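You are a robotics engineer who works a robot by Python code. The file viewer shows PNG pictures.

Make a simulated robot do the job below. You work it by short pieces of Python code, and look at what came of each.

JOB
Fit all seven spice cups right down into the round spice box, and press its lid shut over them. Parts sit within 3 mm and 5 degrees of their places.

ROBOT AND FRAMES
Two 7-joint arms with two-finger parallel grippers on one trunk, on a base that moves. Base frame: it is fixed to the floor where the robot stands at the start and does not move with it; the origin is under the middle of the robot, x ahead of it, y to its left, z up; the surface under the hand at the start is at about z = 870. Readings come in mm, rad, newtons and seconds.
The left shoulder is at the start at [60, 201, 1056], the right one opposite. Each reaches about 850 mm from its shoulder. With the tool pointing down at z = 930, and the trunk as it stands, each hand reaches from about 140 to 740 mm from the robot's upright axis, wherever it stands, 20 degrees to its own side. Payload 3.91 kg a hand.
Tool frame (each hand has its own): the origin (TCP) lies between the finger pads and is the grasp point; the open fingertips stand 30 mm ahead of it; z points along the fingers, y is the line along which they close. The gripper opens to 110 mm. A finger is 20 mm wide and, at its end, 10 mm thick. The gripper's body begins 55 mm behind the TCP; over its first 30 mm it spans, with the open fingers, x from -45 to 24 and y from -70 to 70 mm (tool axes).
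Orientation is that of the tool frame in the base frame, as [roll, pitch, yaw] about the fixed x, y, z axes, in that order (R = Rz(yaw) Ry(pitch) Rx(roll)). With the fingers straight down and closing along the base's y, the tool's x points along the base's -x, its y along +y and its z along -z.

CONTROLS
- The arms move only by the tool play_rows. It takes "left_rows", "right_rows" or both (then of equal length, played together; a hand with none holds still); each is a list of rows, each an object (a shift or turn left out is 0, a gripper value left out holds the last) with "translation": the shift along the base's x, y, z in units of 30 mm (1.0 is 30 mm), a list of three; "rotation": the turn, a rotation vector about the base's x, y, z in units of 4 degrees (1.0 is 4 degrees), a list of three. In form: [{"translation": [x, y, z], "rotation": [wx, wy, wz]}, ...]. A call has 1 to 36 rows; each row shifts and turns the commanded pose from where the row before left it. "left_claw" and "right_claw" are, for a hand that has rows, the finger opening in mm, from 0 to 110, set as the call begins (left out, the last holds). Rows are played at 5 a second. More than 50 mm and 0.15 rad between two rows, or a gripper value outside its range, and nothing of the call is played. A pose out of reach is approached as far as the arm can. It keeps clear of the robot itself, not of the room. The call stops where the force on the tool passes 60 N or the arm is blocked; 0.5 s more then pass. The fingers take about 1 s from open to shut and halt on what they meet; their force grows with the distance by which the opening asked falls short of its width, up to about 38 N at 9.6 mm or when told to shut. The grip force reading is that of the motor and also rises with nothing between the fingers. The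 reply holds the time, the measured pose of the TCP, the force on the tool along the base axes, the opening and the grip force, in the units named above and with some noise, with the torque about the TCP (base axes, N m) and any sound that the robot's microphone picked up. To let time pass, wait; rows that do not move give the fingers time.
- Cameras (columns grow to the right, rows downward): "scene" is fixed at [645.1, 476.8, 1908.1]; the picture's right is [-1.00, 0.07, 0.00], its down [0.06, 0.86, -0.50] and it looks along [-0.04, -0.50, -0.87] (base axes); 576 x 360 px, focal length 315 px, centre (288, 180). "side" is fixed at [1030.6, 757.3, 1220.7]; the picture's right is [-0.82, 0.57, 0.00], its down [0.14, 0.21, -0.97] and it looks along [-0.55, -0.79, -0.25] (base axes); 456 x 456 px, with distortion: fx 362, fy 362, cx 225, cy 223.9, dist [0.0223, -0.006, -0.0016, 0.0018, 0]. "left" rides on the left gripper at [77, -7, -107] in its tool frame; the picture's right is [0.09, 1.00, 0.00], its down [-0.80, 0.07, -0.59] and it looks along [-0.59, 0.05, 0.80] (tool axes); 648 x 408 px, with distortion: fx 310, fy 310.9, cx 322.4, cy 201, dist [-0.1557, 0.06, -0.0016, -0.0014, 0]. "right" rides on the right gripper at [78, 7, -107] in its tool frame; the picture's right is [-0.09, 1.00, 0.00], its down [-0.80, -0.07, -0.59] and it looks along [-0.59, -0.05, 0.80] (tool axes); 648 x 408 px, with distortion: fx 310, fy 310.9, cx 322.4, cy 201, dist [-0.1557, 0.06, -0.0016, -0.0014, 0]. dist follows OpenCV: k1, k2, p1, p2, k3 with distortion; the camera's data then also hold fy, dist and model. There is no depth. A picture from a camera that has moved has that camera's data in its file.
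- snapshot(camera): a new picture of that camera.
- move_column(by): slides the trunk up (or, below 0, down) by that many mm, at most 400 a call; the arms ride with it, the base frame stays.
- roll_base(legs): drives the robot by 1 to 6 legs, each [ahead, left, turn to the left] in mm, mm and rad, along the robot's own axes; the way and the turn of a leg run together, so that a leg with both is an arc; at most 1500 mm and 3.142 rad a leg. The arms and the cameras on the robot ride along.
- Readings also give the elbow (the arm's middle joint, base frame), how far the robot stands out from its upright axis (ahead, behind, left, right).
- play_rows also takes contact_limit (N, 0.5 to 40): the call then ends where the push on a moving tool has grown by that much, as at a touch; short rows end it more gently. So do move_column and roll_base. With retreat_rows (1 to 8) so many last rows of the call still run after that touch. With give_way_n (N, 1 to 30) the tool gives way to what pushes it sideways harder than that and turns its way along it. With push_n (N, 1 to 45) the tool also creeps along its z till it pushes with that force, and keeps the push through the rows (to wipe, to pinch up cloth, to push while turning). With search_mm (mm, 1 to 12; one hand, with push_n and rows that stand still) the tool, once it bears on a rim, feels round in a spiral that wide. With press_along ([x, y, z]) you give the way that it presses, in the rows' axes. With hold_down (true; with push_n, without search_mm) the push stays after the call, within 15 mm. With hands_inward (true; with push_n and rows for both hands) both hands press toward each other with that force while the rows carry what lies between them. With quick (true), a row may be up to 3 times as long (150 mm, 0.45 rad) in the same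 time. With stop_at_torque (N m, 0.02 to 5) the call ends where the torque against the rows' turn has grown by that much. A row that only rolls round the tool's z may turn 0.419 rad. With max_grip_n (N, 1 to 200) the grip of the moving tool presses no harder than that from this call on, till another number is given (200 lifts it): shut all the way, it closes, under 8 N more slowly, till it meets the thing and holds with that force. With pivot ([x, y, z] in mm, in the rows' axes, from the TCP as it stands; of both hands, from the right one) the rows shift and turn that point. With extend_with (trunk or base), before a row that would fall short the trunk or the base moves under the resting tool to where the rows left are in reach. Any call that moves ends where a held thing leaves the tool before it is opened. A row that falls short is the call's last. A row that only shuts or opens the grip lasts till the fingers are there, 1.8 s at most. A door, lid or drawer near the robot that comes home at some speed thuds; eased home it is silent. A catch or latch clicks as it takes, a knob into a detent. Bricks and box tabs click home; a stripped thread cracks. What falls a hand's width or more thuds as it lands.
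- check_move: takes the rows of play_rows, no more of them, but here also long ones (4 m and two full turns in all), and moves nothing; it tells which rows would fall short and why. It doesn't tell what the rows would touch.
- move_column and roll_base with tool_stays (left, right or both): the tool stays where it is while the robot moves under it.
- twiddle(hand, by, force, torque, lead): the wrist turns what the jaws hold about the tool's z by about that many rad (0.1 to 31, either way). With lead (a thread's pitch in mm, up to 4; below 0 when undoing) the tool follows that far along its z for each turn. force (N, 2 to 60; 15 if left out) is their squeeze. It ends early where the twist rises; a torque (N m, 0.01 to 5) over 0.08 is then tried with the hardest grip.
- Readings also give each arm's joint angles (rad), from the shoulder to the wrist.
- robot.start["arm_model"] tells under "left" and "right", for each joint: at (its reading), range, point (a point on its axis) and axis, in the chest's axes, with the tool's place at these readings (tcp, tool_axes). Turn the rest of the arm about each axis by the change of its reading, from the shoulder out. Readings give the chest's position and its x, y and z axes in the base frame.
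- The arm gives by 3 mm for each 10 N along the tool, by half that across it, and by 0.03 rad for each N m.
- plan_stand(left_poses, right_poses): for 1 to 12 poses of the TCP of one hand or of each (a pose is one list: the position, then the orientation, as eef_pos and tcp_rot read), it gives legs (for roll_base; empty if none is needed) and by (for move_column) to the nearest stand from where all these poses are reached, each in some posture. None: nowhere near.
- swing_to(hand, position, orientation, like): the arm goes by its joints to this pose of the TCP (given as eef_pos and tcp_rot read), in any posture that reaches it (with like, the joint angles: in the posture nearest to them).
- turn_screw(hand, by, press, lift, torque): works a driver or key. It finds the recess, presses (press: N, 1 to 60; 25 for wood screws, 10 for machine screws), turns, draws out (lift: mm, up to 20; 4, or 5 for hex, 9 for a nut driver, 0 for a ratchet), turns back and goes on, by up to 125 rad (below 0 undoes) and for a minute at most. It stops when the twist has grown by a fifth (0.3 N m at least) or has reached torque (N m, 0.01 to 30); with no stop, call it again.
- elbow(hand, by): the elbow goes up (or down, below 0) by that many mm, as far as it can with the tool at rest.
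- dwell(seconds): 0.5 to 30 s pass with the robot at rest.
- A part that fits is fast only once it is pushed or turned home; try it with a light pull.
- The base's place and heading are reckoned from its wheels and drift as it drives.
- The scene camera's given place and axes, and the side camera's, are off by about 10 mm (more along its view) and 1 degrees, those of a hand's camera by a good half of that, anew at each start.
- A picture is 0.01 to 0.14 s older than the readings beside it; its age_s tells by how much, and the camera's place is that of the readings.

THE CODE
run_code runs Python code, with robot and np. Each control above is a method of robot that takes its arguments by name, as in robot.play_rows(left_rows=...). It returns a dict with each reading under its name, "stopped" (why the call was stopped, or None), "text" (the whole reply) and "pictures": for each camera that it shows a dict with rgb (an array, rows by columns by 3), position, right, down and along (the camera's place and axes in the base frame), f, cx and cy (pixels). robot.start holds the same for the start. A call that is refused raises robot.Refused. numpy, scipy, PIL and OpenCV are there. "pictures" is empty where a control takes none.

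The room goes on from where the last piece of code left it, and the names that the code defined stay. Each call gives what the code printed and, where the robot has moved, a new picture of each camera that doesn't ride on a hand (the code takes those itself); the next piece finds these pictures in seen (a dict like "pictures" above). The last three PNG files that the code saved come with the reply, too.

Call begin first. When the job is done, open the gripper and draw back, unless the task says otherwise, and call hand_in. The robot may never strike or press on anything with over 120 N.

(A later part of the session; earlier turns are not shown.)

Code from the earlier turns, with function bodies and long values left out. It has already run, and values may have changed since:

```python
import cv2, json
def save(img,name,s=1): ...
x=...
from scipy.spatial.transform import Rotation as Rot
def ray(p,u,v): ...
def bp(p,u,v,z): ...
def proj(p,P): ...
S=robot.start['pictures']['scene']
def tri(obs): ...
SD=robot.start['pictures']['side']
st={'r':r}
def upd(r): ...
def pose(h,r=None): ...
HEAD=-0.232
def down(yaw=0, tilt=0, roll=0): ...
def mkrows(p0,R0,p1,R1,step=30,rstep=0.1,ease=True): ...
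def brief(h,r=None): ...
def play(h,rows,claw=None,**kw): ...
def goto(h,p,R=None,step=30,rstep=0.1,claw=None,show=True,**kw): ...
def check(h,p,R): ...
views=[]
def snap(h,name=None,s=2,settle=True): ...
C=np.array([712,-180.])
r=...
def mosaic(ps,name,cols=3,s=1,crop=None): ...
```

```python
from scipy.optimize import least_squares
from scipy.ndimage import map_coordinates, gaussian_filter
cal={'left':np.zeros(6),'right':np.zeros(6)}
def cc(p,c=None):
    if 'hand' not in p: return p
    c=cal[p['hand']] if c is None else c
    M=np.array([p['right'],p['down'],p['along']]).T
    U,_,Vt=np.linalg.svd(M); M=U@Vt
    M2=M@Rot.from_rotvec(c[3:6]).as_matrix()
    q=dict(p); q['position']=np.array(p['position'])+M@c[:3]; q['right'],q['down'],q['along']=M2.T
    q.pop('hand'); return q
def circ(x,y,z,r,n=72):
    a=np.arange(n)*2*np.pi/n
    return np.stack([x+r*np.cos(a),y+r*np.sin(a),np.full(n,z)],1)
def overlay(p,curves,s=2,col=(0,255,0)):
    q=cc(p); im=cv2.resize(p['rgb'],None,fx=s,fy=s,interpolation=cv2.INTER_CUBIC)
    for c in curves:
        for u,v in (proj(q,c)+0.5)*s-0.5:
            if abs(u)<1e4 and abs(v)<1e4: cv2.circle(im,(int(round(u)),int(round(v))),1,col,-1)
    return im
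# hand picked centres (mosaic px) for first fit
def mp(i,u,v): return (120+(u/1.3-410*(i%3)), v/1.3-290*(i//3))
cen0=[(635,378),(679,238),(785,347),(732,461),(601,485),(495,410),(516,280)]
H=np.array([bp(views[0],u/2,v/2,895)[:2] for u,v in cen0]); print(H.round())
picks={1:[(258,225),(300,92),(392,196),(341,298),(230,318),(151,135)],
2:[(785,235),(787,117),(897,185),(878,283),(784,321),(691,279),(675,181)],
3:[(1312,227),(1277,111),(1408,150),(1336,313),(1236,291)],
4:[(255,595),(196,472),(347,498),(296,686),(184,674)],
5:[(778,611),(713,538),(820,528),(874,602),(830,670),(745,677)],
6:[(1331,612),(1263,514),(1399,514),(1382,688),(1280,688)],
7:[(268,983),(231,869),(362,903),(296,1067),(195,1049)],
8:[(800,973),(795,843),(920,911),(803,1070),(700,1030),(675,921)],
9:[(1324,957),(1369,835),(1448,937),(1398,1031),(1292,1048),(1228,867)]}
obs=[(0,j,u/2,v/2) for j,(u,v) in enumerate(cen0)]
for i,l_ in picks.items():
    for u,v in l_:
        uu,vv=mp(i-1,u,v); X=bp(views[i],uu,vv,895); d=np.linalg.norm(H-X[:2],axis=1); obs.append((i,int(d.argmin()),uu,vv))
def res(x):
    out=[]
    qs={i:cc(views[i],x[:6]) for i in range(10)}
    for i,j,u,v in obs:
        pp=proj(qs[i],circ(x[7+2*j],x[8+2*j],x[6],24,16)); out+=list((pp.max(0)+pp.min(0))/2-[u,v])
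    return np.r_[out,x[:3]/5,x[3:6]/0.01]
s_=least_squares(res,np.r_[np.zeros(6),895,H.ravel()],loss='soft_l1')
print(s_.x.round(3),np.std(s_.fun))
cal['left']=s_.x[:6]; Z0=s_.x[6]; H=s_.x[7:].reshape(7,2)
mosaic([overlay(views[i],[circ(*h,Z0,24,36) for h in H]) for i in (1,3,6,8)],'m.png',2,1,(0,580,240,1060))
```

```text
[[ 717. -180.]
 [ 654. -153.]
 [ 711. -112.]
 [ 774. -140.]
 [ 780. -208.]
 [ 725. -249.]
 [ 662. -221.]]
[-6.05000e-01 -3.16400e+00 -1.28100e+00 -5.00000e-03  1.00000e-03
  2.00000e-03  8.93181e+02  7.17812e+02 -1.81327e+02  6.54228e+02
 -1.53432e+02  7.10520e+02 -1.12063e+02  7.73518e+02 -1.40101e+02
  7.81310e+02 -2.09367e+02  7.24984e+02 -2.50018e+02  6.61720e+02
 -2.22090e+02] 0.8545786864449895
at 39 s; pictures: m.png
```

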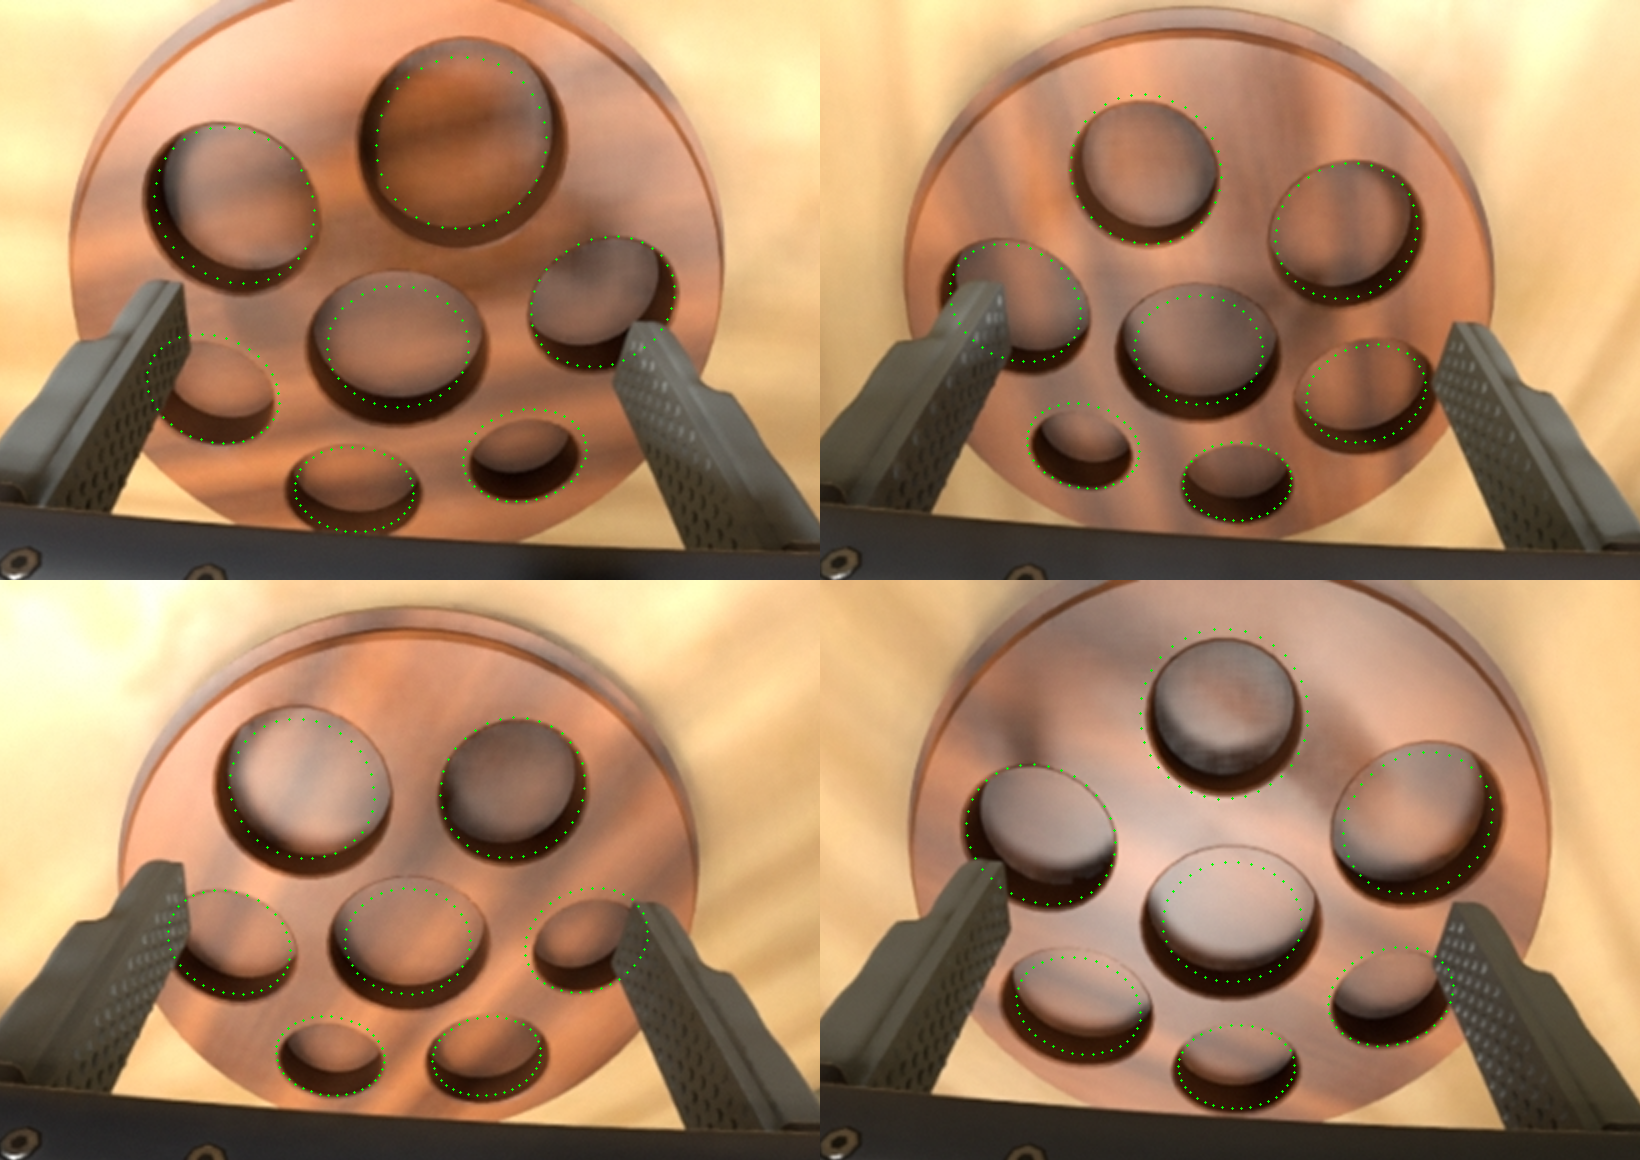

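```python
def fmask(h):
    m=np.ones((408,648),np.uint8)
    if h=='left':
        polys=[[(190,134),(218,136),(221,178),(180,258),(60,258),(150,168)],[(432,155),(458,155),(492,192),(545,275),(455,278),(421,192)],[(0,240),(110,244),(330,262),(648,272),(648,408),(0,408)]]
    else:
        polys=[[(200,157),(226,157),(236,193),(200,275),(100,275),(165,190)],[(437,137),(466,137),(502,168),(570,245),(475,258),(434,178)],[(0,268),(130,266),(330,260),(560,238),(648,236),(648,408),(0,408)]]
    for q in polys: cv2.fillPoly(m,[np.array(q,np.int32)],0)
    return m
def edges(p,x,y,z,r,rng=3,sign=1,n=90,thr=4,mask=True,chan=None,sig=0.7):
    q=cc(p); g=p['rgb'].astype(float)
    g=g.mean(2) if chan is None else g@np.array(chan)
    g=gaussian_filter(g,sig)
    a=proj(q,circ(x,y,z,r,n)); b=proj(q,circ(x,y,z,r+0.1,n))
    tg=np.roll(a,-1,0)-np.roll(a,1,0); nn=np.stack([tg[:,1],-tg[:,0]],1); nn/=np.linalg.norm(nn,axis=1)[:,None]
    nn*=np.sign(((b-a)*nn).sum(1))[:,None]
    m=fmask(p['hand']) if mask is True else (np.ones((408,648)) if mask is False else mask)
    s=np.arange(-rng,rng+.01,0.1); out=[]
    for k in range(n):
        u,v=a[k]
        if not(4<u<643 and 4<v<403) or not m[int(v),int(u)]: continue
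        f=lambda s:map_coordinates(g,[v+s*nn[k,1],u+s*nn[k,0]],order=1)
        d=f(s+.5)-f(s-.5); d=np.abs(d) if sign==0 else sign*d
        i=d.argmax()
        if d[i]>thr and 0<i<len(s)-1:
            w=np.clip(d-0.7*d[i],0,None)*(np.abs(s-s[i])<1.2); si=(w*s).sum()/w.sum()
            out.append([u+si*nn[k,0],v+si*nn[k,1],d[i]])
    return np.array(out).reshape(-1,3)
def undist(p,uv):
    K=np.array([[p['f'],0,p['cx']],[0,p['fy'],p['cy']],[0,0,1]])
    xy=cv2.undistortPointsIter(np.ascontiguousarray(uv[:,None,:2],float),K,np.array(p['dist'],float),None,None,(3,50,1e-9))[:,0]
    return np.c_[xy,np.ones(len(xy))]
def onplane(q,xy1,z):
    D=xy1@np.array([q['right'],q['down'],q['along']]); o=np.array(q['position'])
    return o+D*((z-o[2])/D[:,2])[:,None]
RH=np.array([30,29,24.5,22,26.5,24,26.])
for it,rng in enumerate([4,3,2,2]):
    E=[]
    for i in range(10):
        for j in range(7):
            e=edges(views[i],*H[j],Z0,RH[j],rng,1,thr=5)
            if len(e): E.append((i,j,undist(views[i],e),e))
    def res(x):
        qs={i:cc(views[i],x[:6]) for i in range(10)}
        o=[]
        for i,j,xy,e in E:
            X=onplane(qs[i],xy,x[6])[:,:2]+x[28+2*i:30+2*i]
            o.append(np.linalg.norm(X-x[7+2*j:9+2*j],axis=1)-x[21+j])
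        return np.r_[np.concatenate(o),x[:3]/5,x[3:6]/0.01,x[28:]*3]
    s_=least_squares(res,np.r_[cal['left'],Z0,H.ravel(),RH,np.zeros(20)],loss='soft_l1',f_scale=0.4)
    x=s_.x; cal['left']=x[:6].copy(); Z0=x[6]; H=x[7:21].reshape(7,2).copy(); RH=x[21:28].copy()
    print(x[:7].round(4),np.median(np.abs(s_.fun)))
print(H.round(2),(2*RH).round(2),x[28:].reshape(10,2).round(2))
print(np.linalg.norm(H[1:]-H[0],axis=1),np.degrees(np.arctan2(*(H[1:]-H[0]).T[::-1])))
mosaic([overlay(views[i],[circ(*h,Z0,r_,36) for h,r_ in zip(H,RH)]) for i in (1,3,6,8)],'m.png',2,1,(0,580,240,1060))
```

```text
[-4.637000e-01  3.755000e-01  1.689000e-01 -9.400000e-03  5.000000e-04
  6.500000e-03  9.028063e+02] 0.2561527102011585
[-4.698000e-01  3.320000e-01  1.274000e-01 -9.600000e-03  6.000000e-04
  6.400000e-03  9.028282e+02] 0.26110114612162505
[-4.496000e-01  3.444000e-01  1.400000e-01 -9.400000e-03  5.000000e-04
  6.200000e-03  9.027856e+02] 0.2443977948628131
[-4.411000e-01  3.362000e-01  1.423000e-01 -9.400000e-03  5.000000e-04
  6.100000e-03  9.027771e+02] 0.24445933890340044
[[ 717.48 -181.26]
 [ 656.54 -154.11]
 [ 710.6  -114.9 ]
 [ 771.75 -142.07]
 [ 778.5  -208.48]
 [ 724.33 -247.76]
 [ 663.44 -220.56]] [59.91 56.86 47.87 41.78 53.49 44.89 50.94] [[ 0.35 -0.53]
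 [-0.72 -0.  ]
 [ 0.96  0.29]
 [-0.03 -0.95]
 [-0.51  0.86]
 [-0.12  0.  ]
 [-1.01  0.29]
 [ 0.07 -1.03]
 [ 0.07 -0.05]
 [ 0.47  0.08]]
[66.71443184 66.71243643 66.94054617 66.81248606 66.85056822 66.81800871] [ 155.98148433   95.92059919   35.83489136  -24.04033426  -84.12477952
 -143.97301863]
at 39 s; pictures: m.png
```

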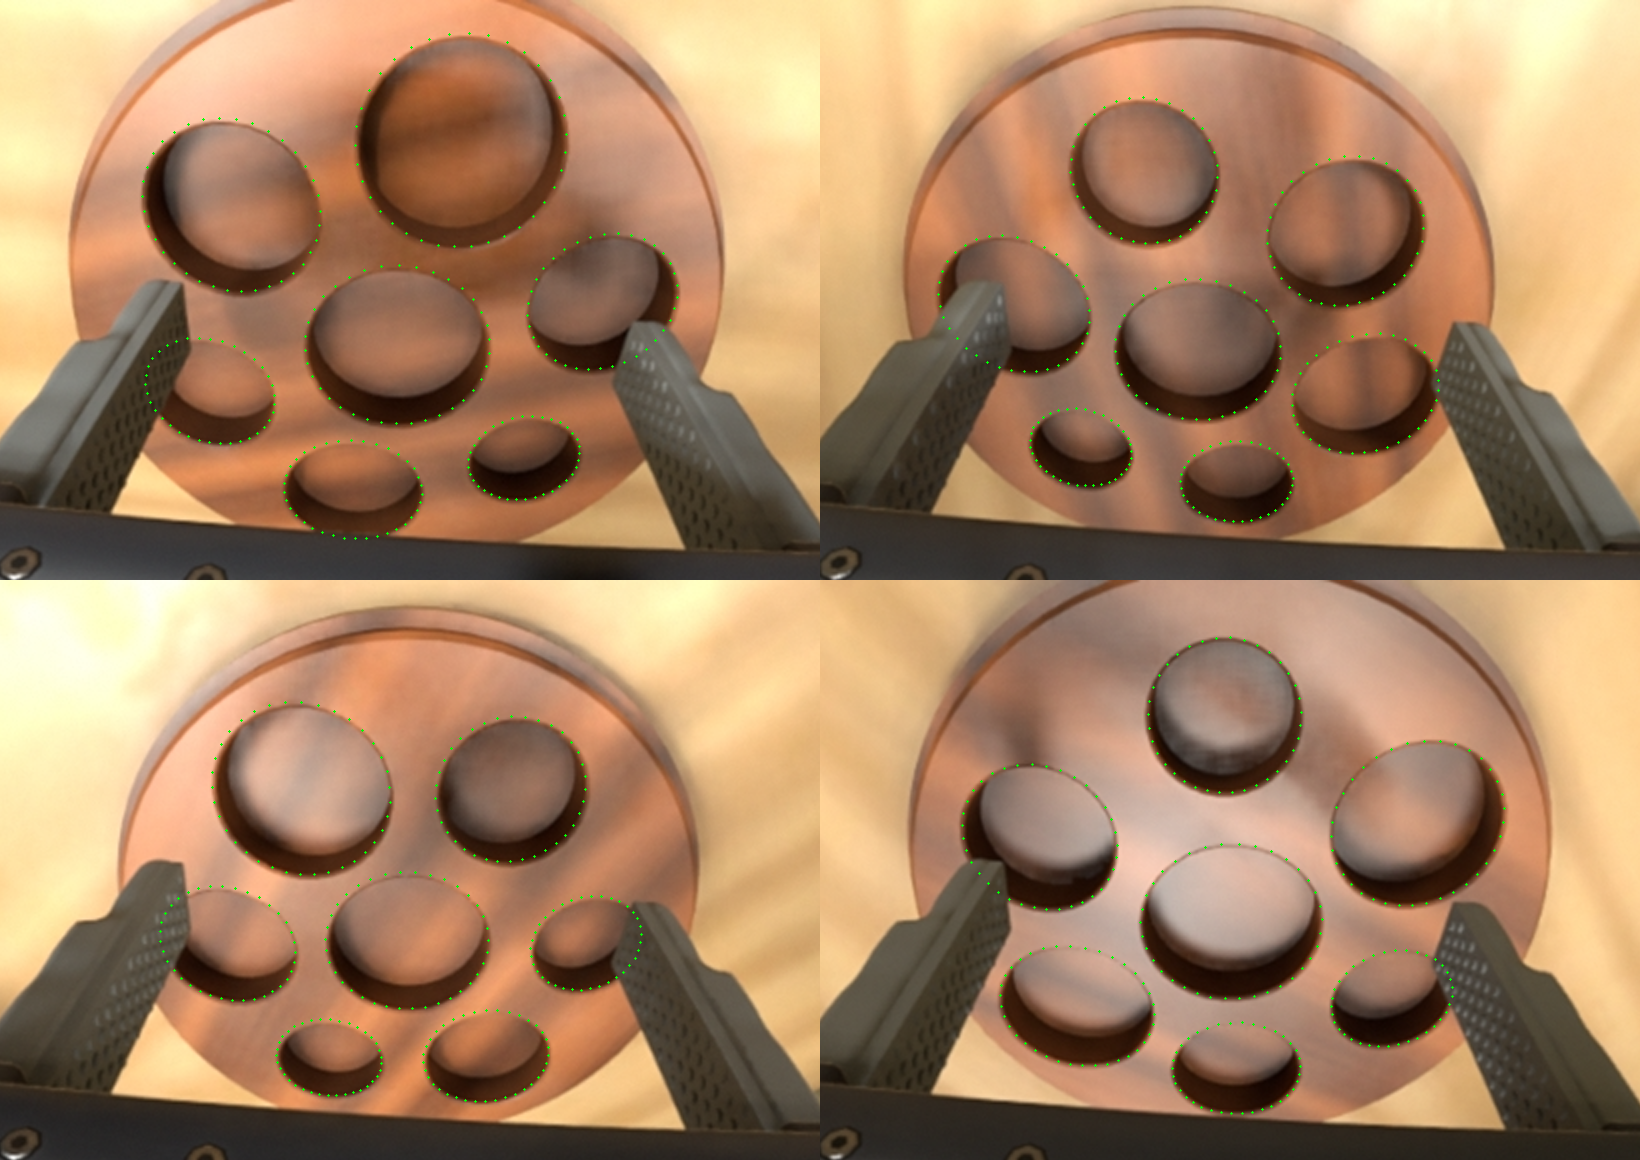

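```python
goto('left',[690,-150,1030],down(HEAD-1.5),show=False)
i0=len(views)
for P,dy in [([490,10,1000],0),([530,-40,1000],0.9),([610,300,1010],0),([650,250,1010],1.2),([810,-20,1030],0.3)]:
    goto('left',P,down(HEAD+dy)); snap('left')
mosaic(views[i0:],'m.png',2,1.3,(0,290,0,648)); print(i0)
```

```text
left t 47.3 pos [489.6, 10.4, 1000.0] rot [-3.14, -0.001, 2.907] F [0.2, -1.1, 0.1] T [0.0, -0.02, -0.01] w 109.7 g 0.1 stop None
    ["left joints allow a turn about the tool's z of: [3.491, -2.443]"]
left t 50.7 pos [530.7, -40.1, 998.2] rot [3.139, 0.001, -2.47] F [-0.9, 0.5, -0.2] T [-0.01, -0.01, -0.02] w 109.7 g 0.0 stop None
    ["left joints allow a turn about the tool's z of: [4.712, -1.571]"]
left t 54.9 pos [610.3, 299.4, 1009.2] rot [3.139, 0.001, 2.906] F [-0.2, 0.3, -0.5] T [0.0, -0.01, 0.0] w 109.7 g 0.1 stop None
    ["left joints allow a turn about the tool's z of: [2.443, -3.665]"]
left t 58.7 pos [649.1, 249.7, 1012.4] rot [3.139, -0.002, -2.169] F [0.3, -0.1, 0.5] T [0.01, -0.02, 0.02] w 109.7 g 0.0 stop None
    ["left joints allow a turn about the tool's z of: [3.84, -3.316]"]
left t 62.8 pos [810.4, -19.5, 1029.5] rot [3.141, 0.004, -3.074] F [-0.1, -0.6, -0.2] T [0.01, -0.02, 0.01] w 109.7 g 0.0 stop None
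    ["left joints allow a turn about the tool's z of: [3.665, -2.967]"]
10
at 63 s; pictures: scene, side, m.png
```

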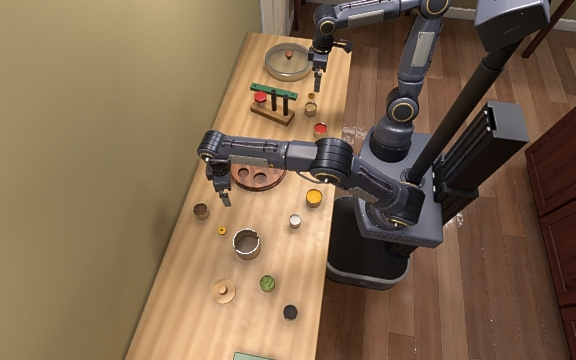

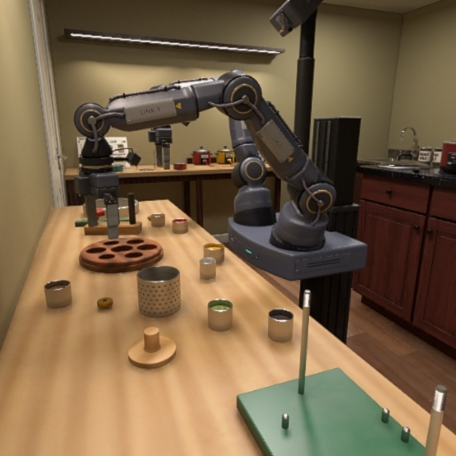

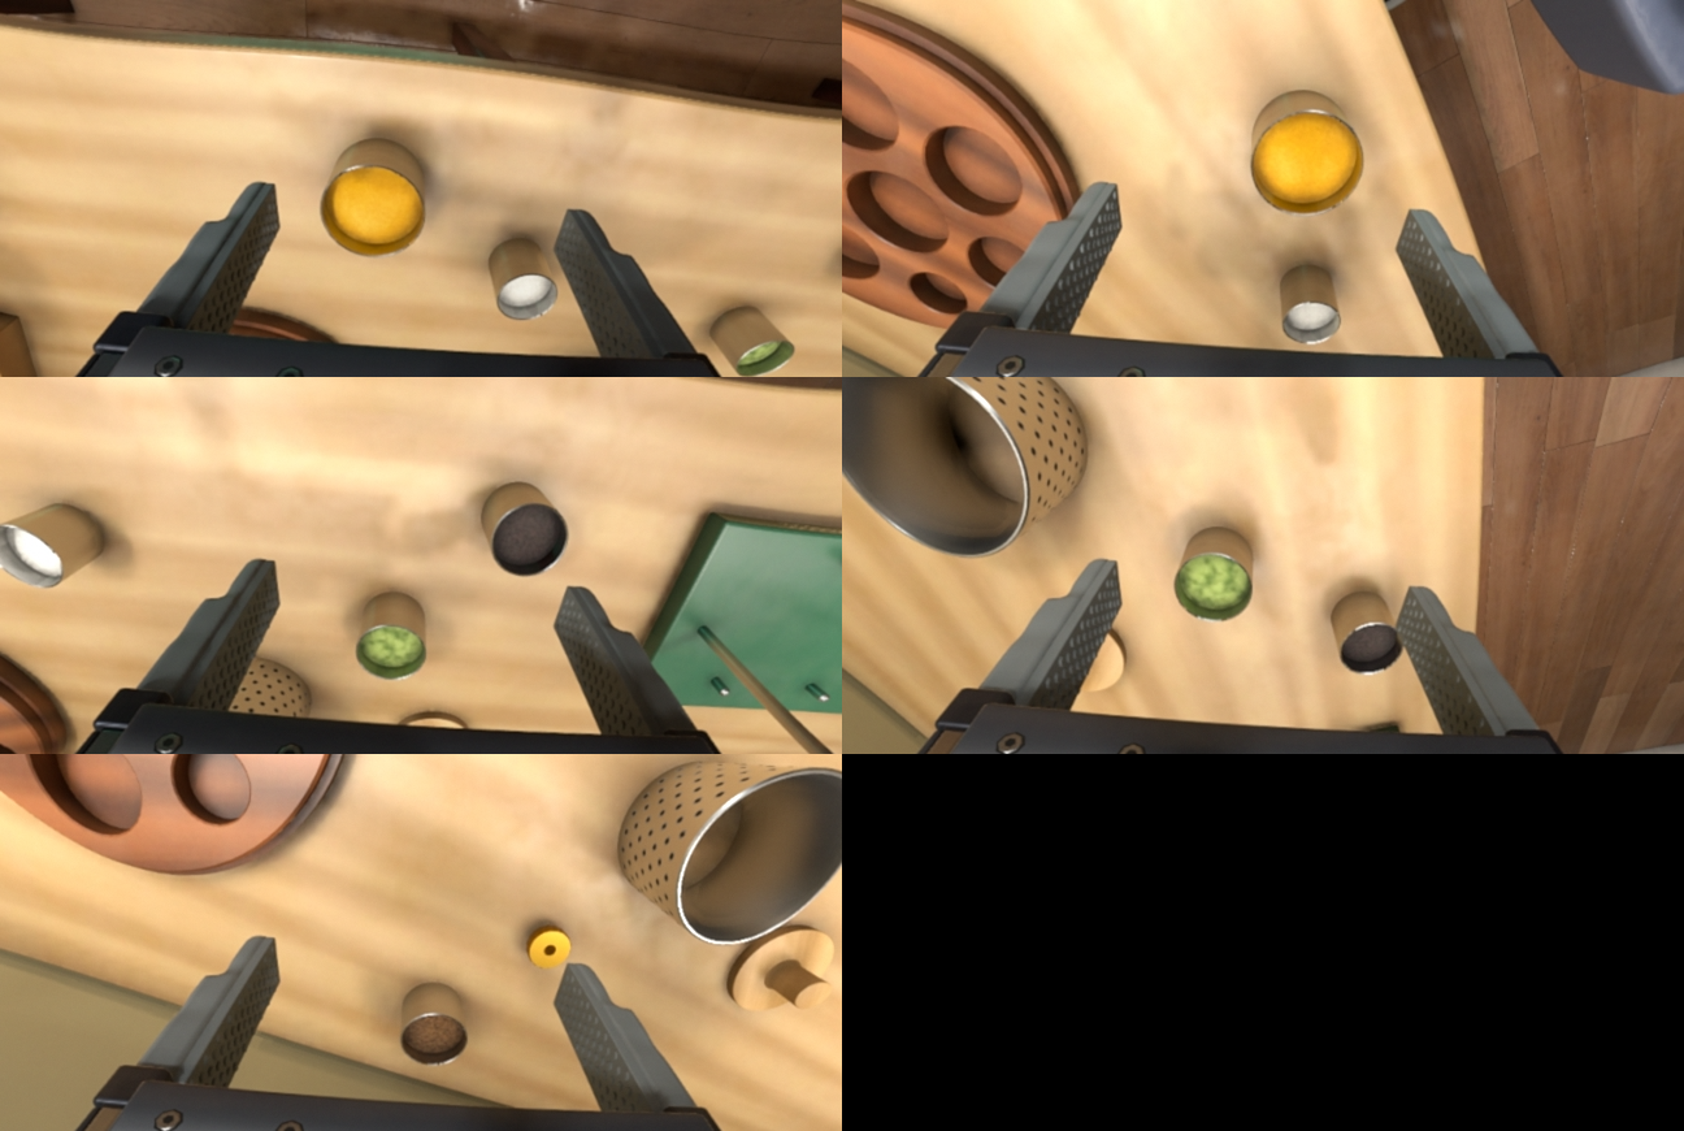

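```python
def m2(i,u,v): return ((u+.5)/1.3-.5-648*(i%2),(v+.5)/1.3-.5-290*(i//2))
bb={'yellow':[(0,321,164,425,255),(1,1251,111,1363,213)],'white':[(0,495,273,557,319),(1,1282,301,1340,343)],
'green':[(2,356,624,426,679),(3,1174,551,1252,620)],'black':[(2,492,502,568,575),(3,1340,623,1402,674)],'brown':[(4,401,1011,467,1064)]}
cups={}
def fitbb(obs,z=None):
    def res(x):
        o=[]
        for p,b in obs:
            pp=proj(cc(p),circ(x[0],x[1],x[2],x[3])); o+=list(np.r_[pp.min(0),pp.max(0)]-b)
        if z: o.append((x[2]-z)*10)
        return o
    p,b=obs[0]; X=bp(cc(p),(b[0]+b[2])/2,(b[1]+b[3])/2,915)
    s=least_squares(res,np.r_[X,22]); return s.x,s.fun
for k,l_ in bb.items():
    x,f=fitbb([(views[10+i],np.r_[m2(i,a,b),m2(i,c,d)]) for i,a,b,c,d in l_],z=916 if k=='brown' else None)
    cups[k]=x; print(k,x.round(1),2*x[3],np.round(f,1))
print('mould',fitbb([(views[14],np.r_[m2(4,678,769),m2(4,850,944)])],950))
q=cc(views[12]); print(bp(q,*m2(2,703,630),885),bp(q,*m2(2,712,514),885))
print(tri([(S,np.nan_to_num(0)+150+405/4,20+1340/4),(SD,1015/3,1105/3)]))
print('rod top',bp(SD,922/3,875/3,1050), bp(SD,903/3,1180/3,885))
```

```text
yellow [518.4 -20.2 917.   28. ] 56.00209977615053 [ 0.2  0.1  0.   0.1  0.5 -0.7 -0.5  0.5]
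white [591.6  61.9 918.8  19.5] 39.06669757895898 [ 0.5  0.3 -0.   0.6 -0.2 -0.3  0.4 -0.7]
green [692.5 269.1 915.9  22.5] 45.07593059808418 [-0.3 -0.2 -0.1 -0.3 -0.2  0.3 -0.   0.1]
black [628.5 358.1 915.6  20.9] 41.7154572629956 [ 0.1  0.5  0.2 -0.2 -0.3 -0.1  0.6 -0.5]
brown [917.3   8.1 916.   24.1] 48.12537679230722 [-0.5  0.6  0.5 -0.6 -0. ]
mould (array([759.13544925, 139.55535773, 950.        ,  39.22588141]), array([-2.58938418e+00,  2.29347260e+00,  2.02039807e+00, -2.77972646e+00,
       -1.85059434e-08]))
[733.63259281 502.57275945 885.        ] [639.41074146 483.1391737  885.        ]
(array([720.22959089, 486.99785983, 941.94801206]), [array([ 8.5, 14.2]), array([-33.5, -10.2])])
rod top [ 750.17890997  510.9888401  1050.        ] [717.32657286 481.56884927 885.        ]
at 63 s; pictures: none, as the robot has not moved
```

```python
def prof(p,c,zs,r,a0,a1):
    q=cc(p); g=p['rgb'].astype(float).mean(2); out=[]
    for z in zs:
        a=np.linspace(a0,a1,20); P=np.stack([c[0]+r*np.cos(a),c[1]+r*np.sin(a),np.full(20,z)],1); uv=proj(q,P)
        out.append(map_coordinates(g,uv.T[::-1],order=1).mean())
    return np.array(out)
for i in (1,3,6,8):
    p=views[i]; d=H[0]-p['position'][:2]; a=np.arctan2(d[1],d[0]); zs=np.arange(906,878,-0.5)
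    f=prof(p,H[0],zs,29.7,a-.5,a+.5); df=np.diff(f); print(i,zs[df.argmin()]-.25,zs[df.argmax()]-.25)
im=[overlay(views[i],[circ(*H[0],Z0,110,120),circ(*H[0],888,117,120)],3) for i in (0,)]
save(im[0][100:850,550:1400],'m.png',1.5)
goto('left',[620,-40,1030],down(HEAD),show=False)
y=cups['yellow']; goto('left',[y[0],y[1],965],down(HEAD)); p=snap('left'); brief('left')
save(overlay(p,[circ(y[0],y[1],916,28.5)],2),'l.png')
```

```text
1 905.75 887.25
3 903.75 887.25
6 903.75 887.25
8 904.25 878.75
left t 67.2 pos [520.1, -21.1, 965.4] rot [3.138, 0.002, 2.905] F [-0.4, 0.2, 0.1] T [0.0, 0.01, -0.01] w 109.7 g 0.1 stop None
    ["left joints allow a turn about the tool's z of: [3.84, -4.014]"]
left t 67.7 pos [517.6, -21.4, 966.5] rot [3.138, 0.0, 2.906] F [0.9, 0.2, -0.1] T [-0.03, 0.02, 0.0] w 109.7 g 0.2 stop None
at 68 s; pictures: scene, side, m.png, l.png
```

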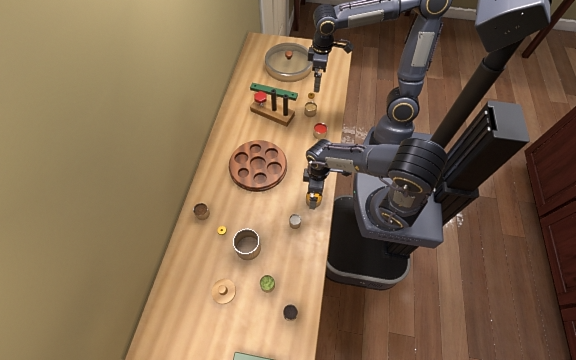

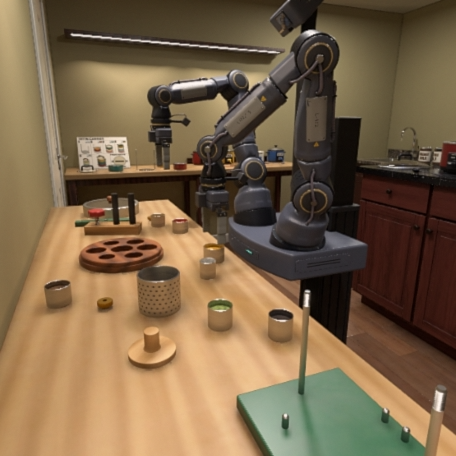

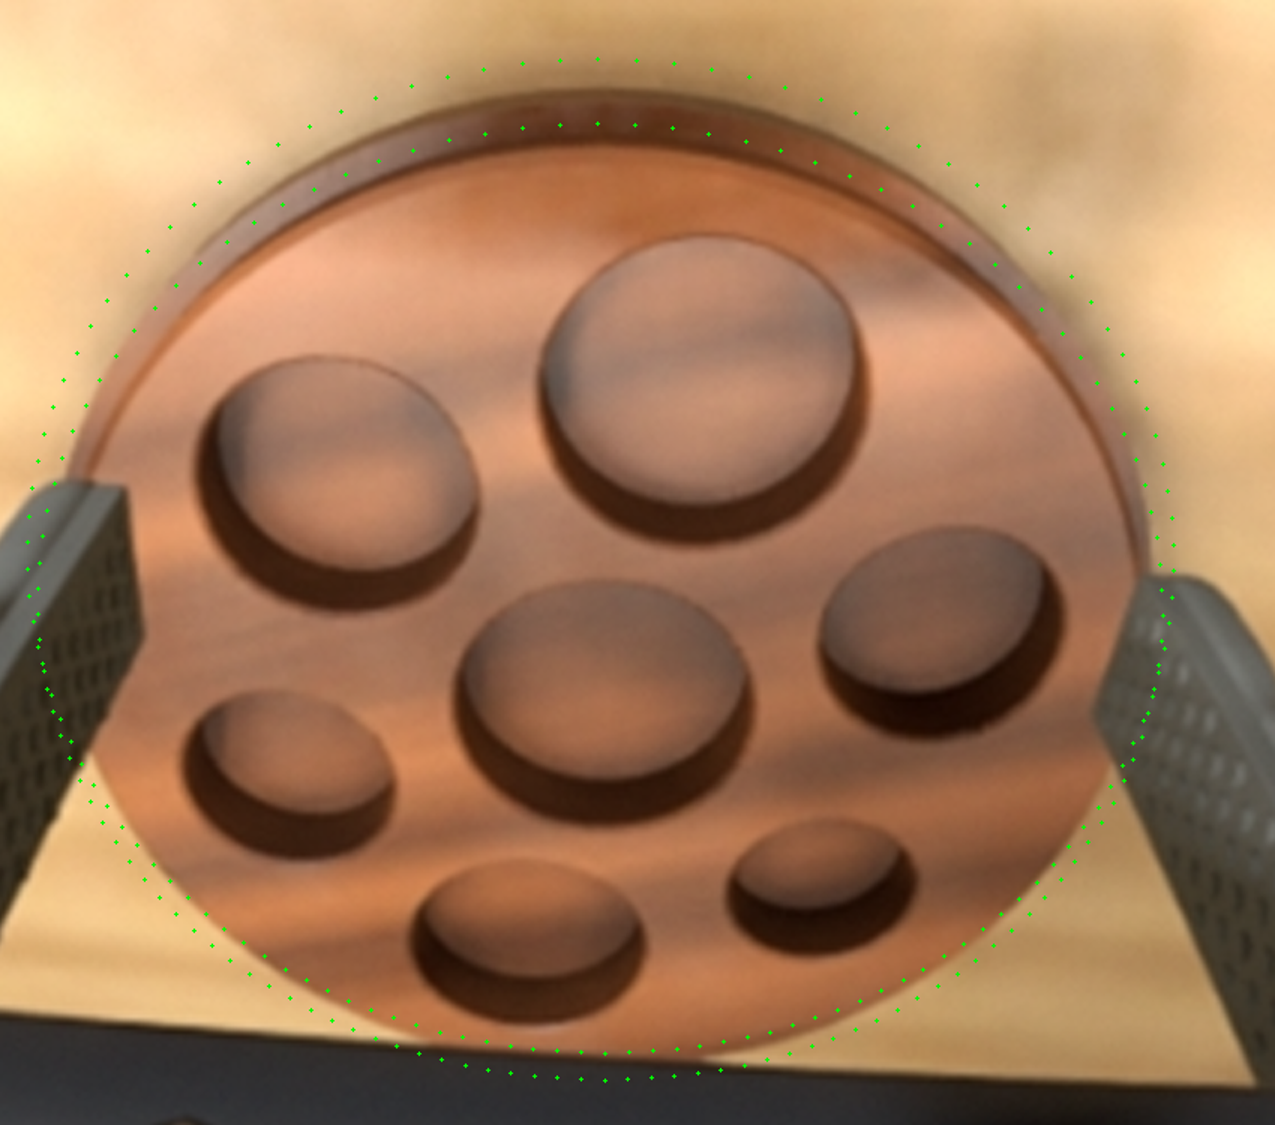

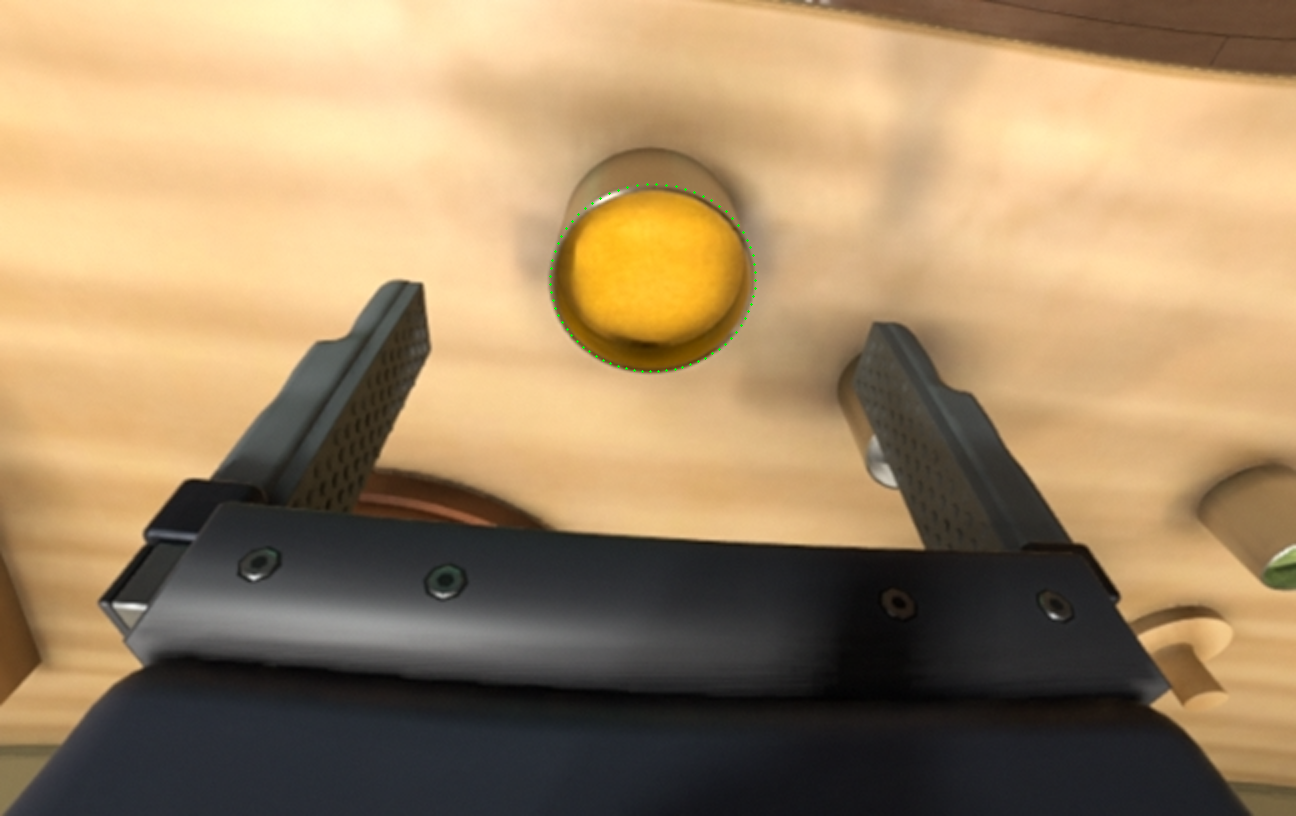

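```python
Zr=[{'translation':[0,0,0]}]
def fine(h,p,R,n=2,tol=0.35,show=True):
    for i in range(n):
        p0,R0=pose(h)
        if np.linalg.norm(p0-p)<tol and (R*R0.inv()).magnitude()<0.003: break
        play(h,mkrows(p0,R0,p,R)+Zr*2)
    if show: brief(h)
def go(h,p,R=None,step=30,claw=None,n=0,show=True,rstep=0.1,**kw):
    p0,R0=pose(h); p=np.array(p,float)
    if R is None: R=R0
    r=play(h,mkrows(p0,R0,p,R,step,rstep)+Zr*2,claw,**kw)
    if n and not r['stopped']: fine(h,p,R,n,show=False)
    if show or r['stopped']: brief(h)
    return st['r']
def rimfit(p,x0,fixz=None,fixr=None,rng=2.0,mask=False):
    x=np.array(x0,float)
    for it in range(3):
        es=[edges(p,*x,rng if it==0 else 1.5,0,n=120,thr=5,mask=mask,chan=c) for c in ([0.33,0.33,0.33],)]
        e=np.vstack(es); xy=undist(p,e); q=cc(p)
        def res(v):
            X=onplane(q,xy,v[2])[:,:2]
            o=list(np.linalg.norm(X-v[:2],axis=1)-v[3])
            if fixz is not None:o.append((v[2]-fixz)*50)
            if fixr is not None:o.append((v[3]-fixr)*50)
            return np.array(o)
        s=least_squares(res,x,loss='soft_l1',f_scale=0.3); x=s.x
    return x,np.median(np.abs(s.fun)),len(e)
print(rimfit(p,[y[0],y[1],916,28.5],fixz=916))
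go('left',[y[0],y[1],965],down(HEAD),claw=80,n=2)
go('left',[y[0],y[1],925],down(HEAD),step=10,contact_limit=5)
fine('left',np.array([y[0],y[1],925]),down(HEAD))
p=snap('left'); x,e,n_=rimfit(p,[y[0],y[1],916,28.5],fixz=916); print(x,e,n_)
save(overlay(p,[circ(*x)],2),'l.png')
```

```text
(array([518.81687208, -20.52849307, 916.00000715,  28.44259766]), np.float64(0.0864262592146865), 105)
left t 69.9 pos [518.4, -19.9, 965.3] rot [-3.138, -0.001, 2.907] F [0.1, -0.1, -0.2] T [0.0, 0.01, -0.02] w 80.1 g 0.0 stop None
    ["left joints allow a turn about the tool's z of: [3.84, -4.014]"]
left t 72.3 pos [517.5, -19.7, 924.1] rot [-3.141, 0.0, 2.915] F [0.3, 0.7, 0.5] T [-0.01, 0.01, 0.04] w 80.1 g 0.0 stop None
    ["left joints allow a turn about the tool's z of: [4.363, -3.84]"]
left t 73.7 pos [517.0, -21.5, 925.9] rot [-3.14, -0.002, 2.903] F [0.6, -0.3, -0.7] T [0.03, 0.01, 0.04] w 80.1 g 0.1 stop None
    ["left joints allow a turn about the tool's z of: [4.363, -3.84]"]
[517.83014797 -19.65724992 916.00000302  28.23409103] 0.06103660633785424 109
at 74 s; pictures: scene, side, l.png
```

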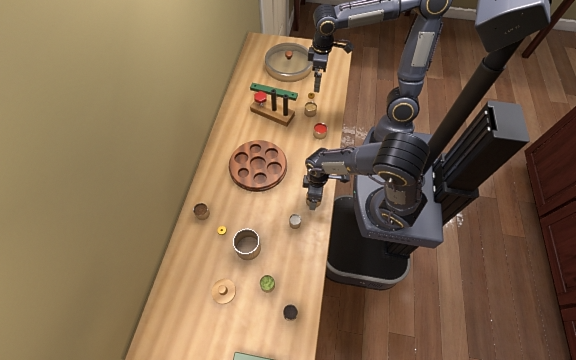

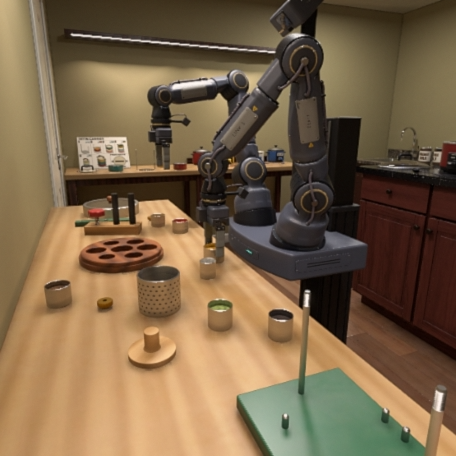

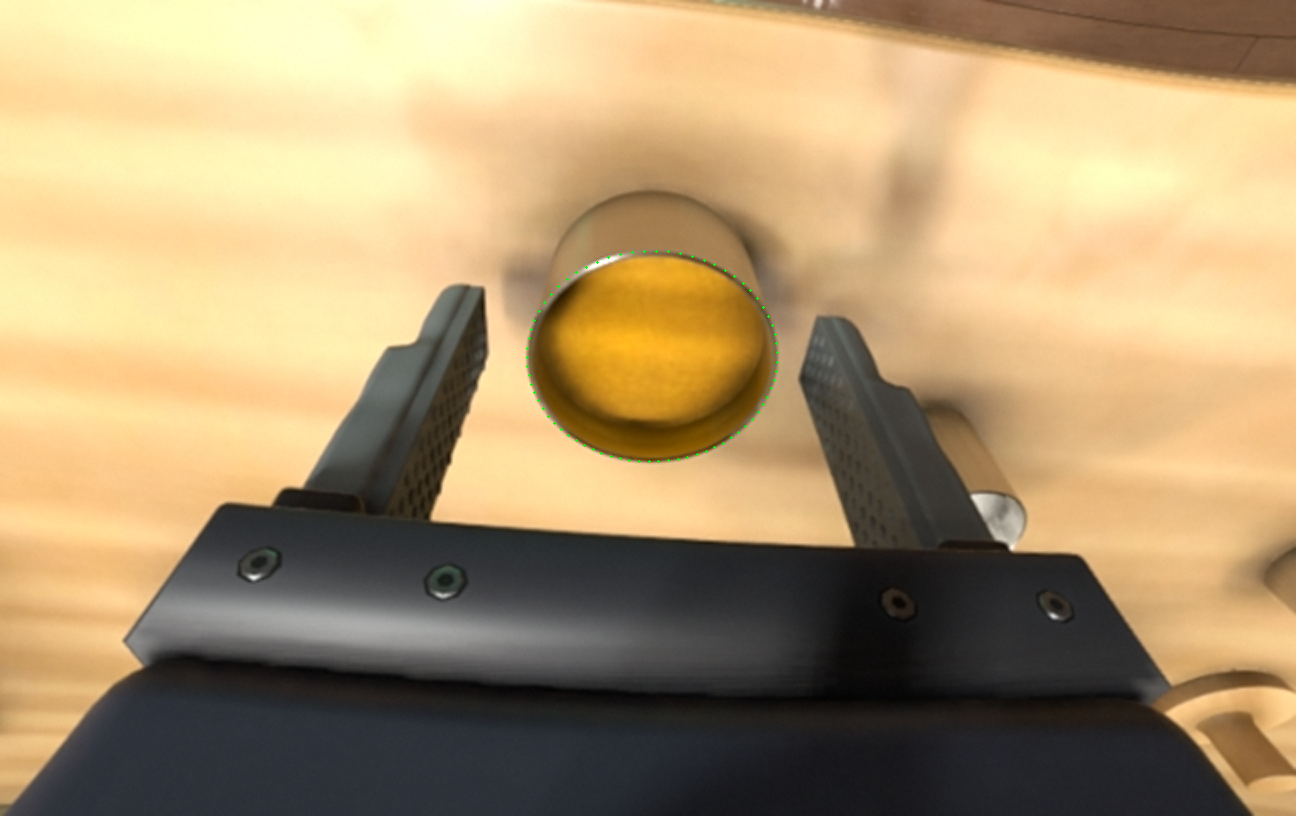

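```python
P0,R0_=pose('left')
tips=np.array([[10,-40,30],[-10,-40,30],[10,40,30],[-10,40,30.]])
print((proj(cc(p),P0+R0_.apply(tips))+.5)*2-.5)
for u,v in [(484,287),(487,355),(817,317),(800,378)]:
    print(R0_.inv().apply(bp(cc(p),(u+.5)/2-.5,(v+.5)/2-.5,P0[2]-30)-P0).round(1))
play('left',Zr*8,claw=0,max_grip_n=15); brief('left')
p=snap('left'); x,e,n_=rimfit(p,x,fixz=916,rng=3); print(x,e,n_, 'in tool',p['R'].inv().apply(x[:3]-p['tcp']))
P0,R0_=pose('left')
go('left',P0+[0,0,60],step=12)
p2=snap('left'); xx=np.r_[p2['tcp']+p2['R'].apply(p['R'].inv().apply(x[:3]-p['tcp'])),x[3]]
x2,e,n_=rimfit(p2,xx,fixr=x[3]); print(x2,e,n_, 'in tool',p2['R'].inv().apply(x2[:3]-p2['tcp']))
mosaic([overlay(p,[circ(*x)],2),overlay(p2,[circ(*x2)],2)],'l.png',2,1,(100,560,350,950))
```

```text
[[482.18128613 273.58121151]
 [486.99744447 344.0556341 ]
 [807.60870386 299.10539599]
 [790.06751938 365.99298278]]
[  6.4 -39.8  30.1]
[-13.4 -40.2  30. ]
[ 5.3 43.6 29.9]
[-13.5  43.6  29.9]
left t 77.4 pos [516.9, -21.9, 925.6] rot [-3.141, -0.002, 2.903] F [-0.9, 0.5, -0.3] T [0.0, -0.02, -0.01] w 57.0 g 13.7 stop None
    ["left joints allow a turn about the tool's z of: [4.363, -3.84]"]
[518.64987773 -19.82623866 916.00000524  28.48208647] 0.07180035725978762 103 in tool [-1.22940077  2.4342605   9.59611417]
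left t 79.8 pos [517.3, -21.3, 985.1] rot [-3.141, -0.002, 2.903] F [-0.2, -0.1, -0.6] T [0.0, 0.01, 0.02] w 57.0 g 13.9 stop None
    ["left joints allow a turn about the tool's z of: [3.665, -2.443]"]
[518.55379836 -20.35458368 975.42994338  28.4820079 ] 0.2521397877795568 99 in tool [-1.13458342  1.14702836  9.46712827]
at 80 s; pictures: scene, side, l.png
```

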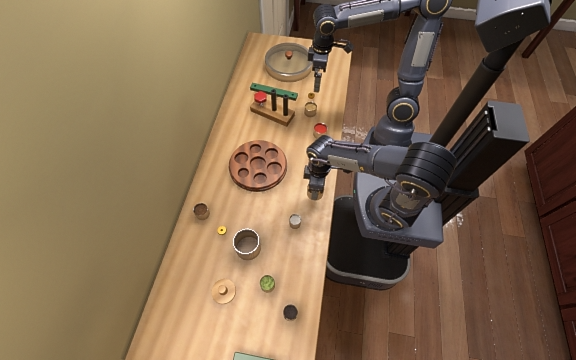

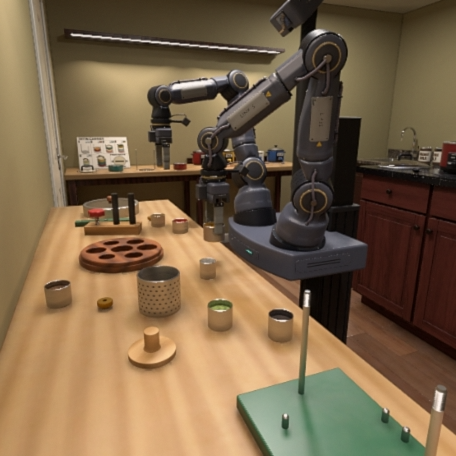

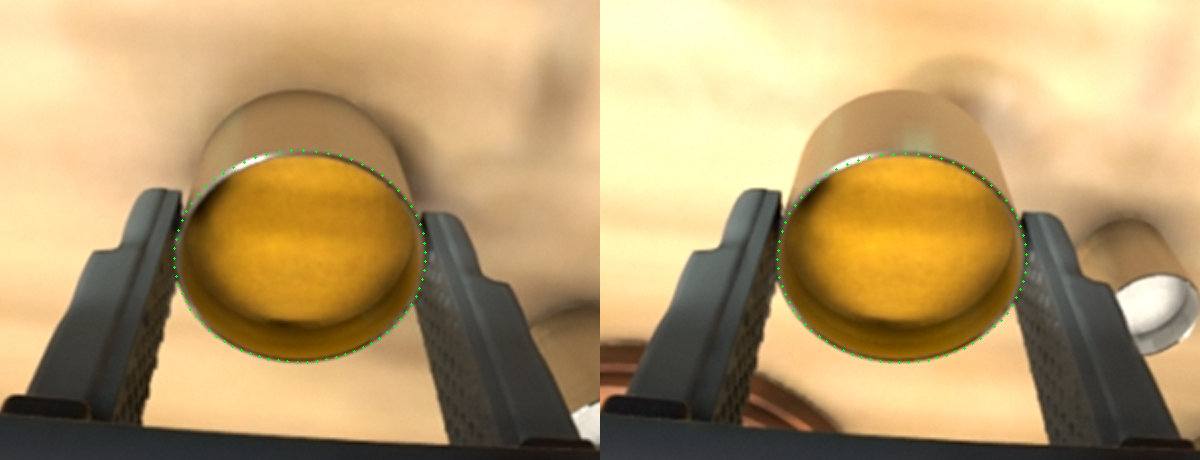

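```python
T=np.array([v['R'].inv().apply(v['position']-v['tcp']) for v in views]); print(T.round(1)); print(T.mean(0),T.std(0))
rs=[robot.dwell(seconds=0.5) for i in range(6)]
print(np.array([r['left_eef_pos']+r['left_tcp_rot'] if isinstance(r['left_eef_pos'],list) else np.r_[r['left_eef_pos'],r['left_tcp_rot']] for r in rs]))
print(np.array([robot.snapshot(camera='left')['pictures']['left']['position'] for i in range(4)]))
upd(rs[-1])
go('left',[H[0,0],H[0,1],985],down(HEAD),step=20)
p=snap('left'); save(overlay(p,[circ(*h,Z0,r_,36) for h,r_ in zip(H,RH)],2),'l.png')
```

```text
[[  77.5   -6.4 -106.1]
 [  75.8   -7.9 -106.7]
 [  78.9   -6.2 -105.8]
 [  77.3   -7.3 -108. ]
 [  78.2   -6.5 -106.5]
 [  77.6   -7.6 -105.9]
 [  77.9   -7.6 -107.9]
 [  78.3   -6.8 -106.3]
 [  76.6   -7.6 -106.8]
 [  77.6   -6.  -108.2]
 [  76.1   -6.8 -105.5]
 [  77.8   -7.1 -108.3]
 [  77.2   -6.4 -107.5]
 [  77.    -7.4 -105.8]
 [  77.1   -6.4 -106.3]
 [  76.6   -7.9 -105.6]
 [  77.7   -6.2 -106.2]
 [  77.3   -5.3 -107. ]
 [  78.5   -7.4 -108.3]]
[  77.40909733   -6.89146369 -106.77261804] [0.77730453 0.70286171 0.93287319]
[[ 5.172e+02 -2.120e+01  9.849e+02 -3.141e+00 -2.000e-03  2.903e+00]
 [ 5.173e+02 -2.120e+01  9.849e+02 -3.141e+00 -2.000e-03  2.903e+00]
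 [ 5.173e+02 -2.120e+01  9.849e+02 -3.141e+00 -2.000e-03  2.903e+00]
 [ 5.172e+02 -2.120e+01  9.849e+02 -3.141e+00 -2.000e-03  2.903e+00]
 [ 5.172e+02 -2.120e+01  9.849e+02 -3.141e+00 -2.000e-03  2.903e+00]
 [ 5.172e+02 -2.120e+01  9.849e+02 -3.141e+00 -2.000e-03  2.903e+00]]
[[ 439.4   -9.8 1093.4]
 [ 439.4   -9.8 1093.4]
 [ 439.4   -9.8 1093.4]
 [ 439.4   -9.8 1093.4]]
left t 86.8 pos [717.1, -181.2, 986.4] rot [3.14, 0.004, 2.915] F [0.3, 0.1, -0.8] T [0.01, -0.02, -0.01] w 57.0 g 13.8 stop None
    ["left joints allow a turn about the tool's z of: [3.84, -3.142]"]
at 87 s; pictures: scene, side, l.png
```

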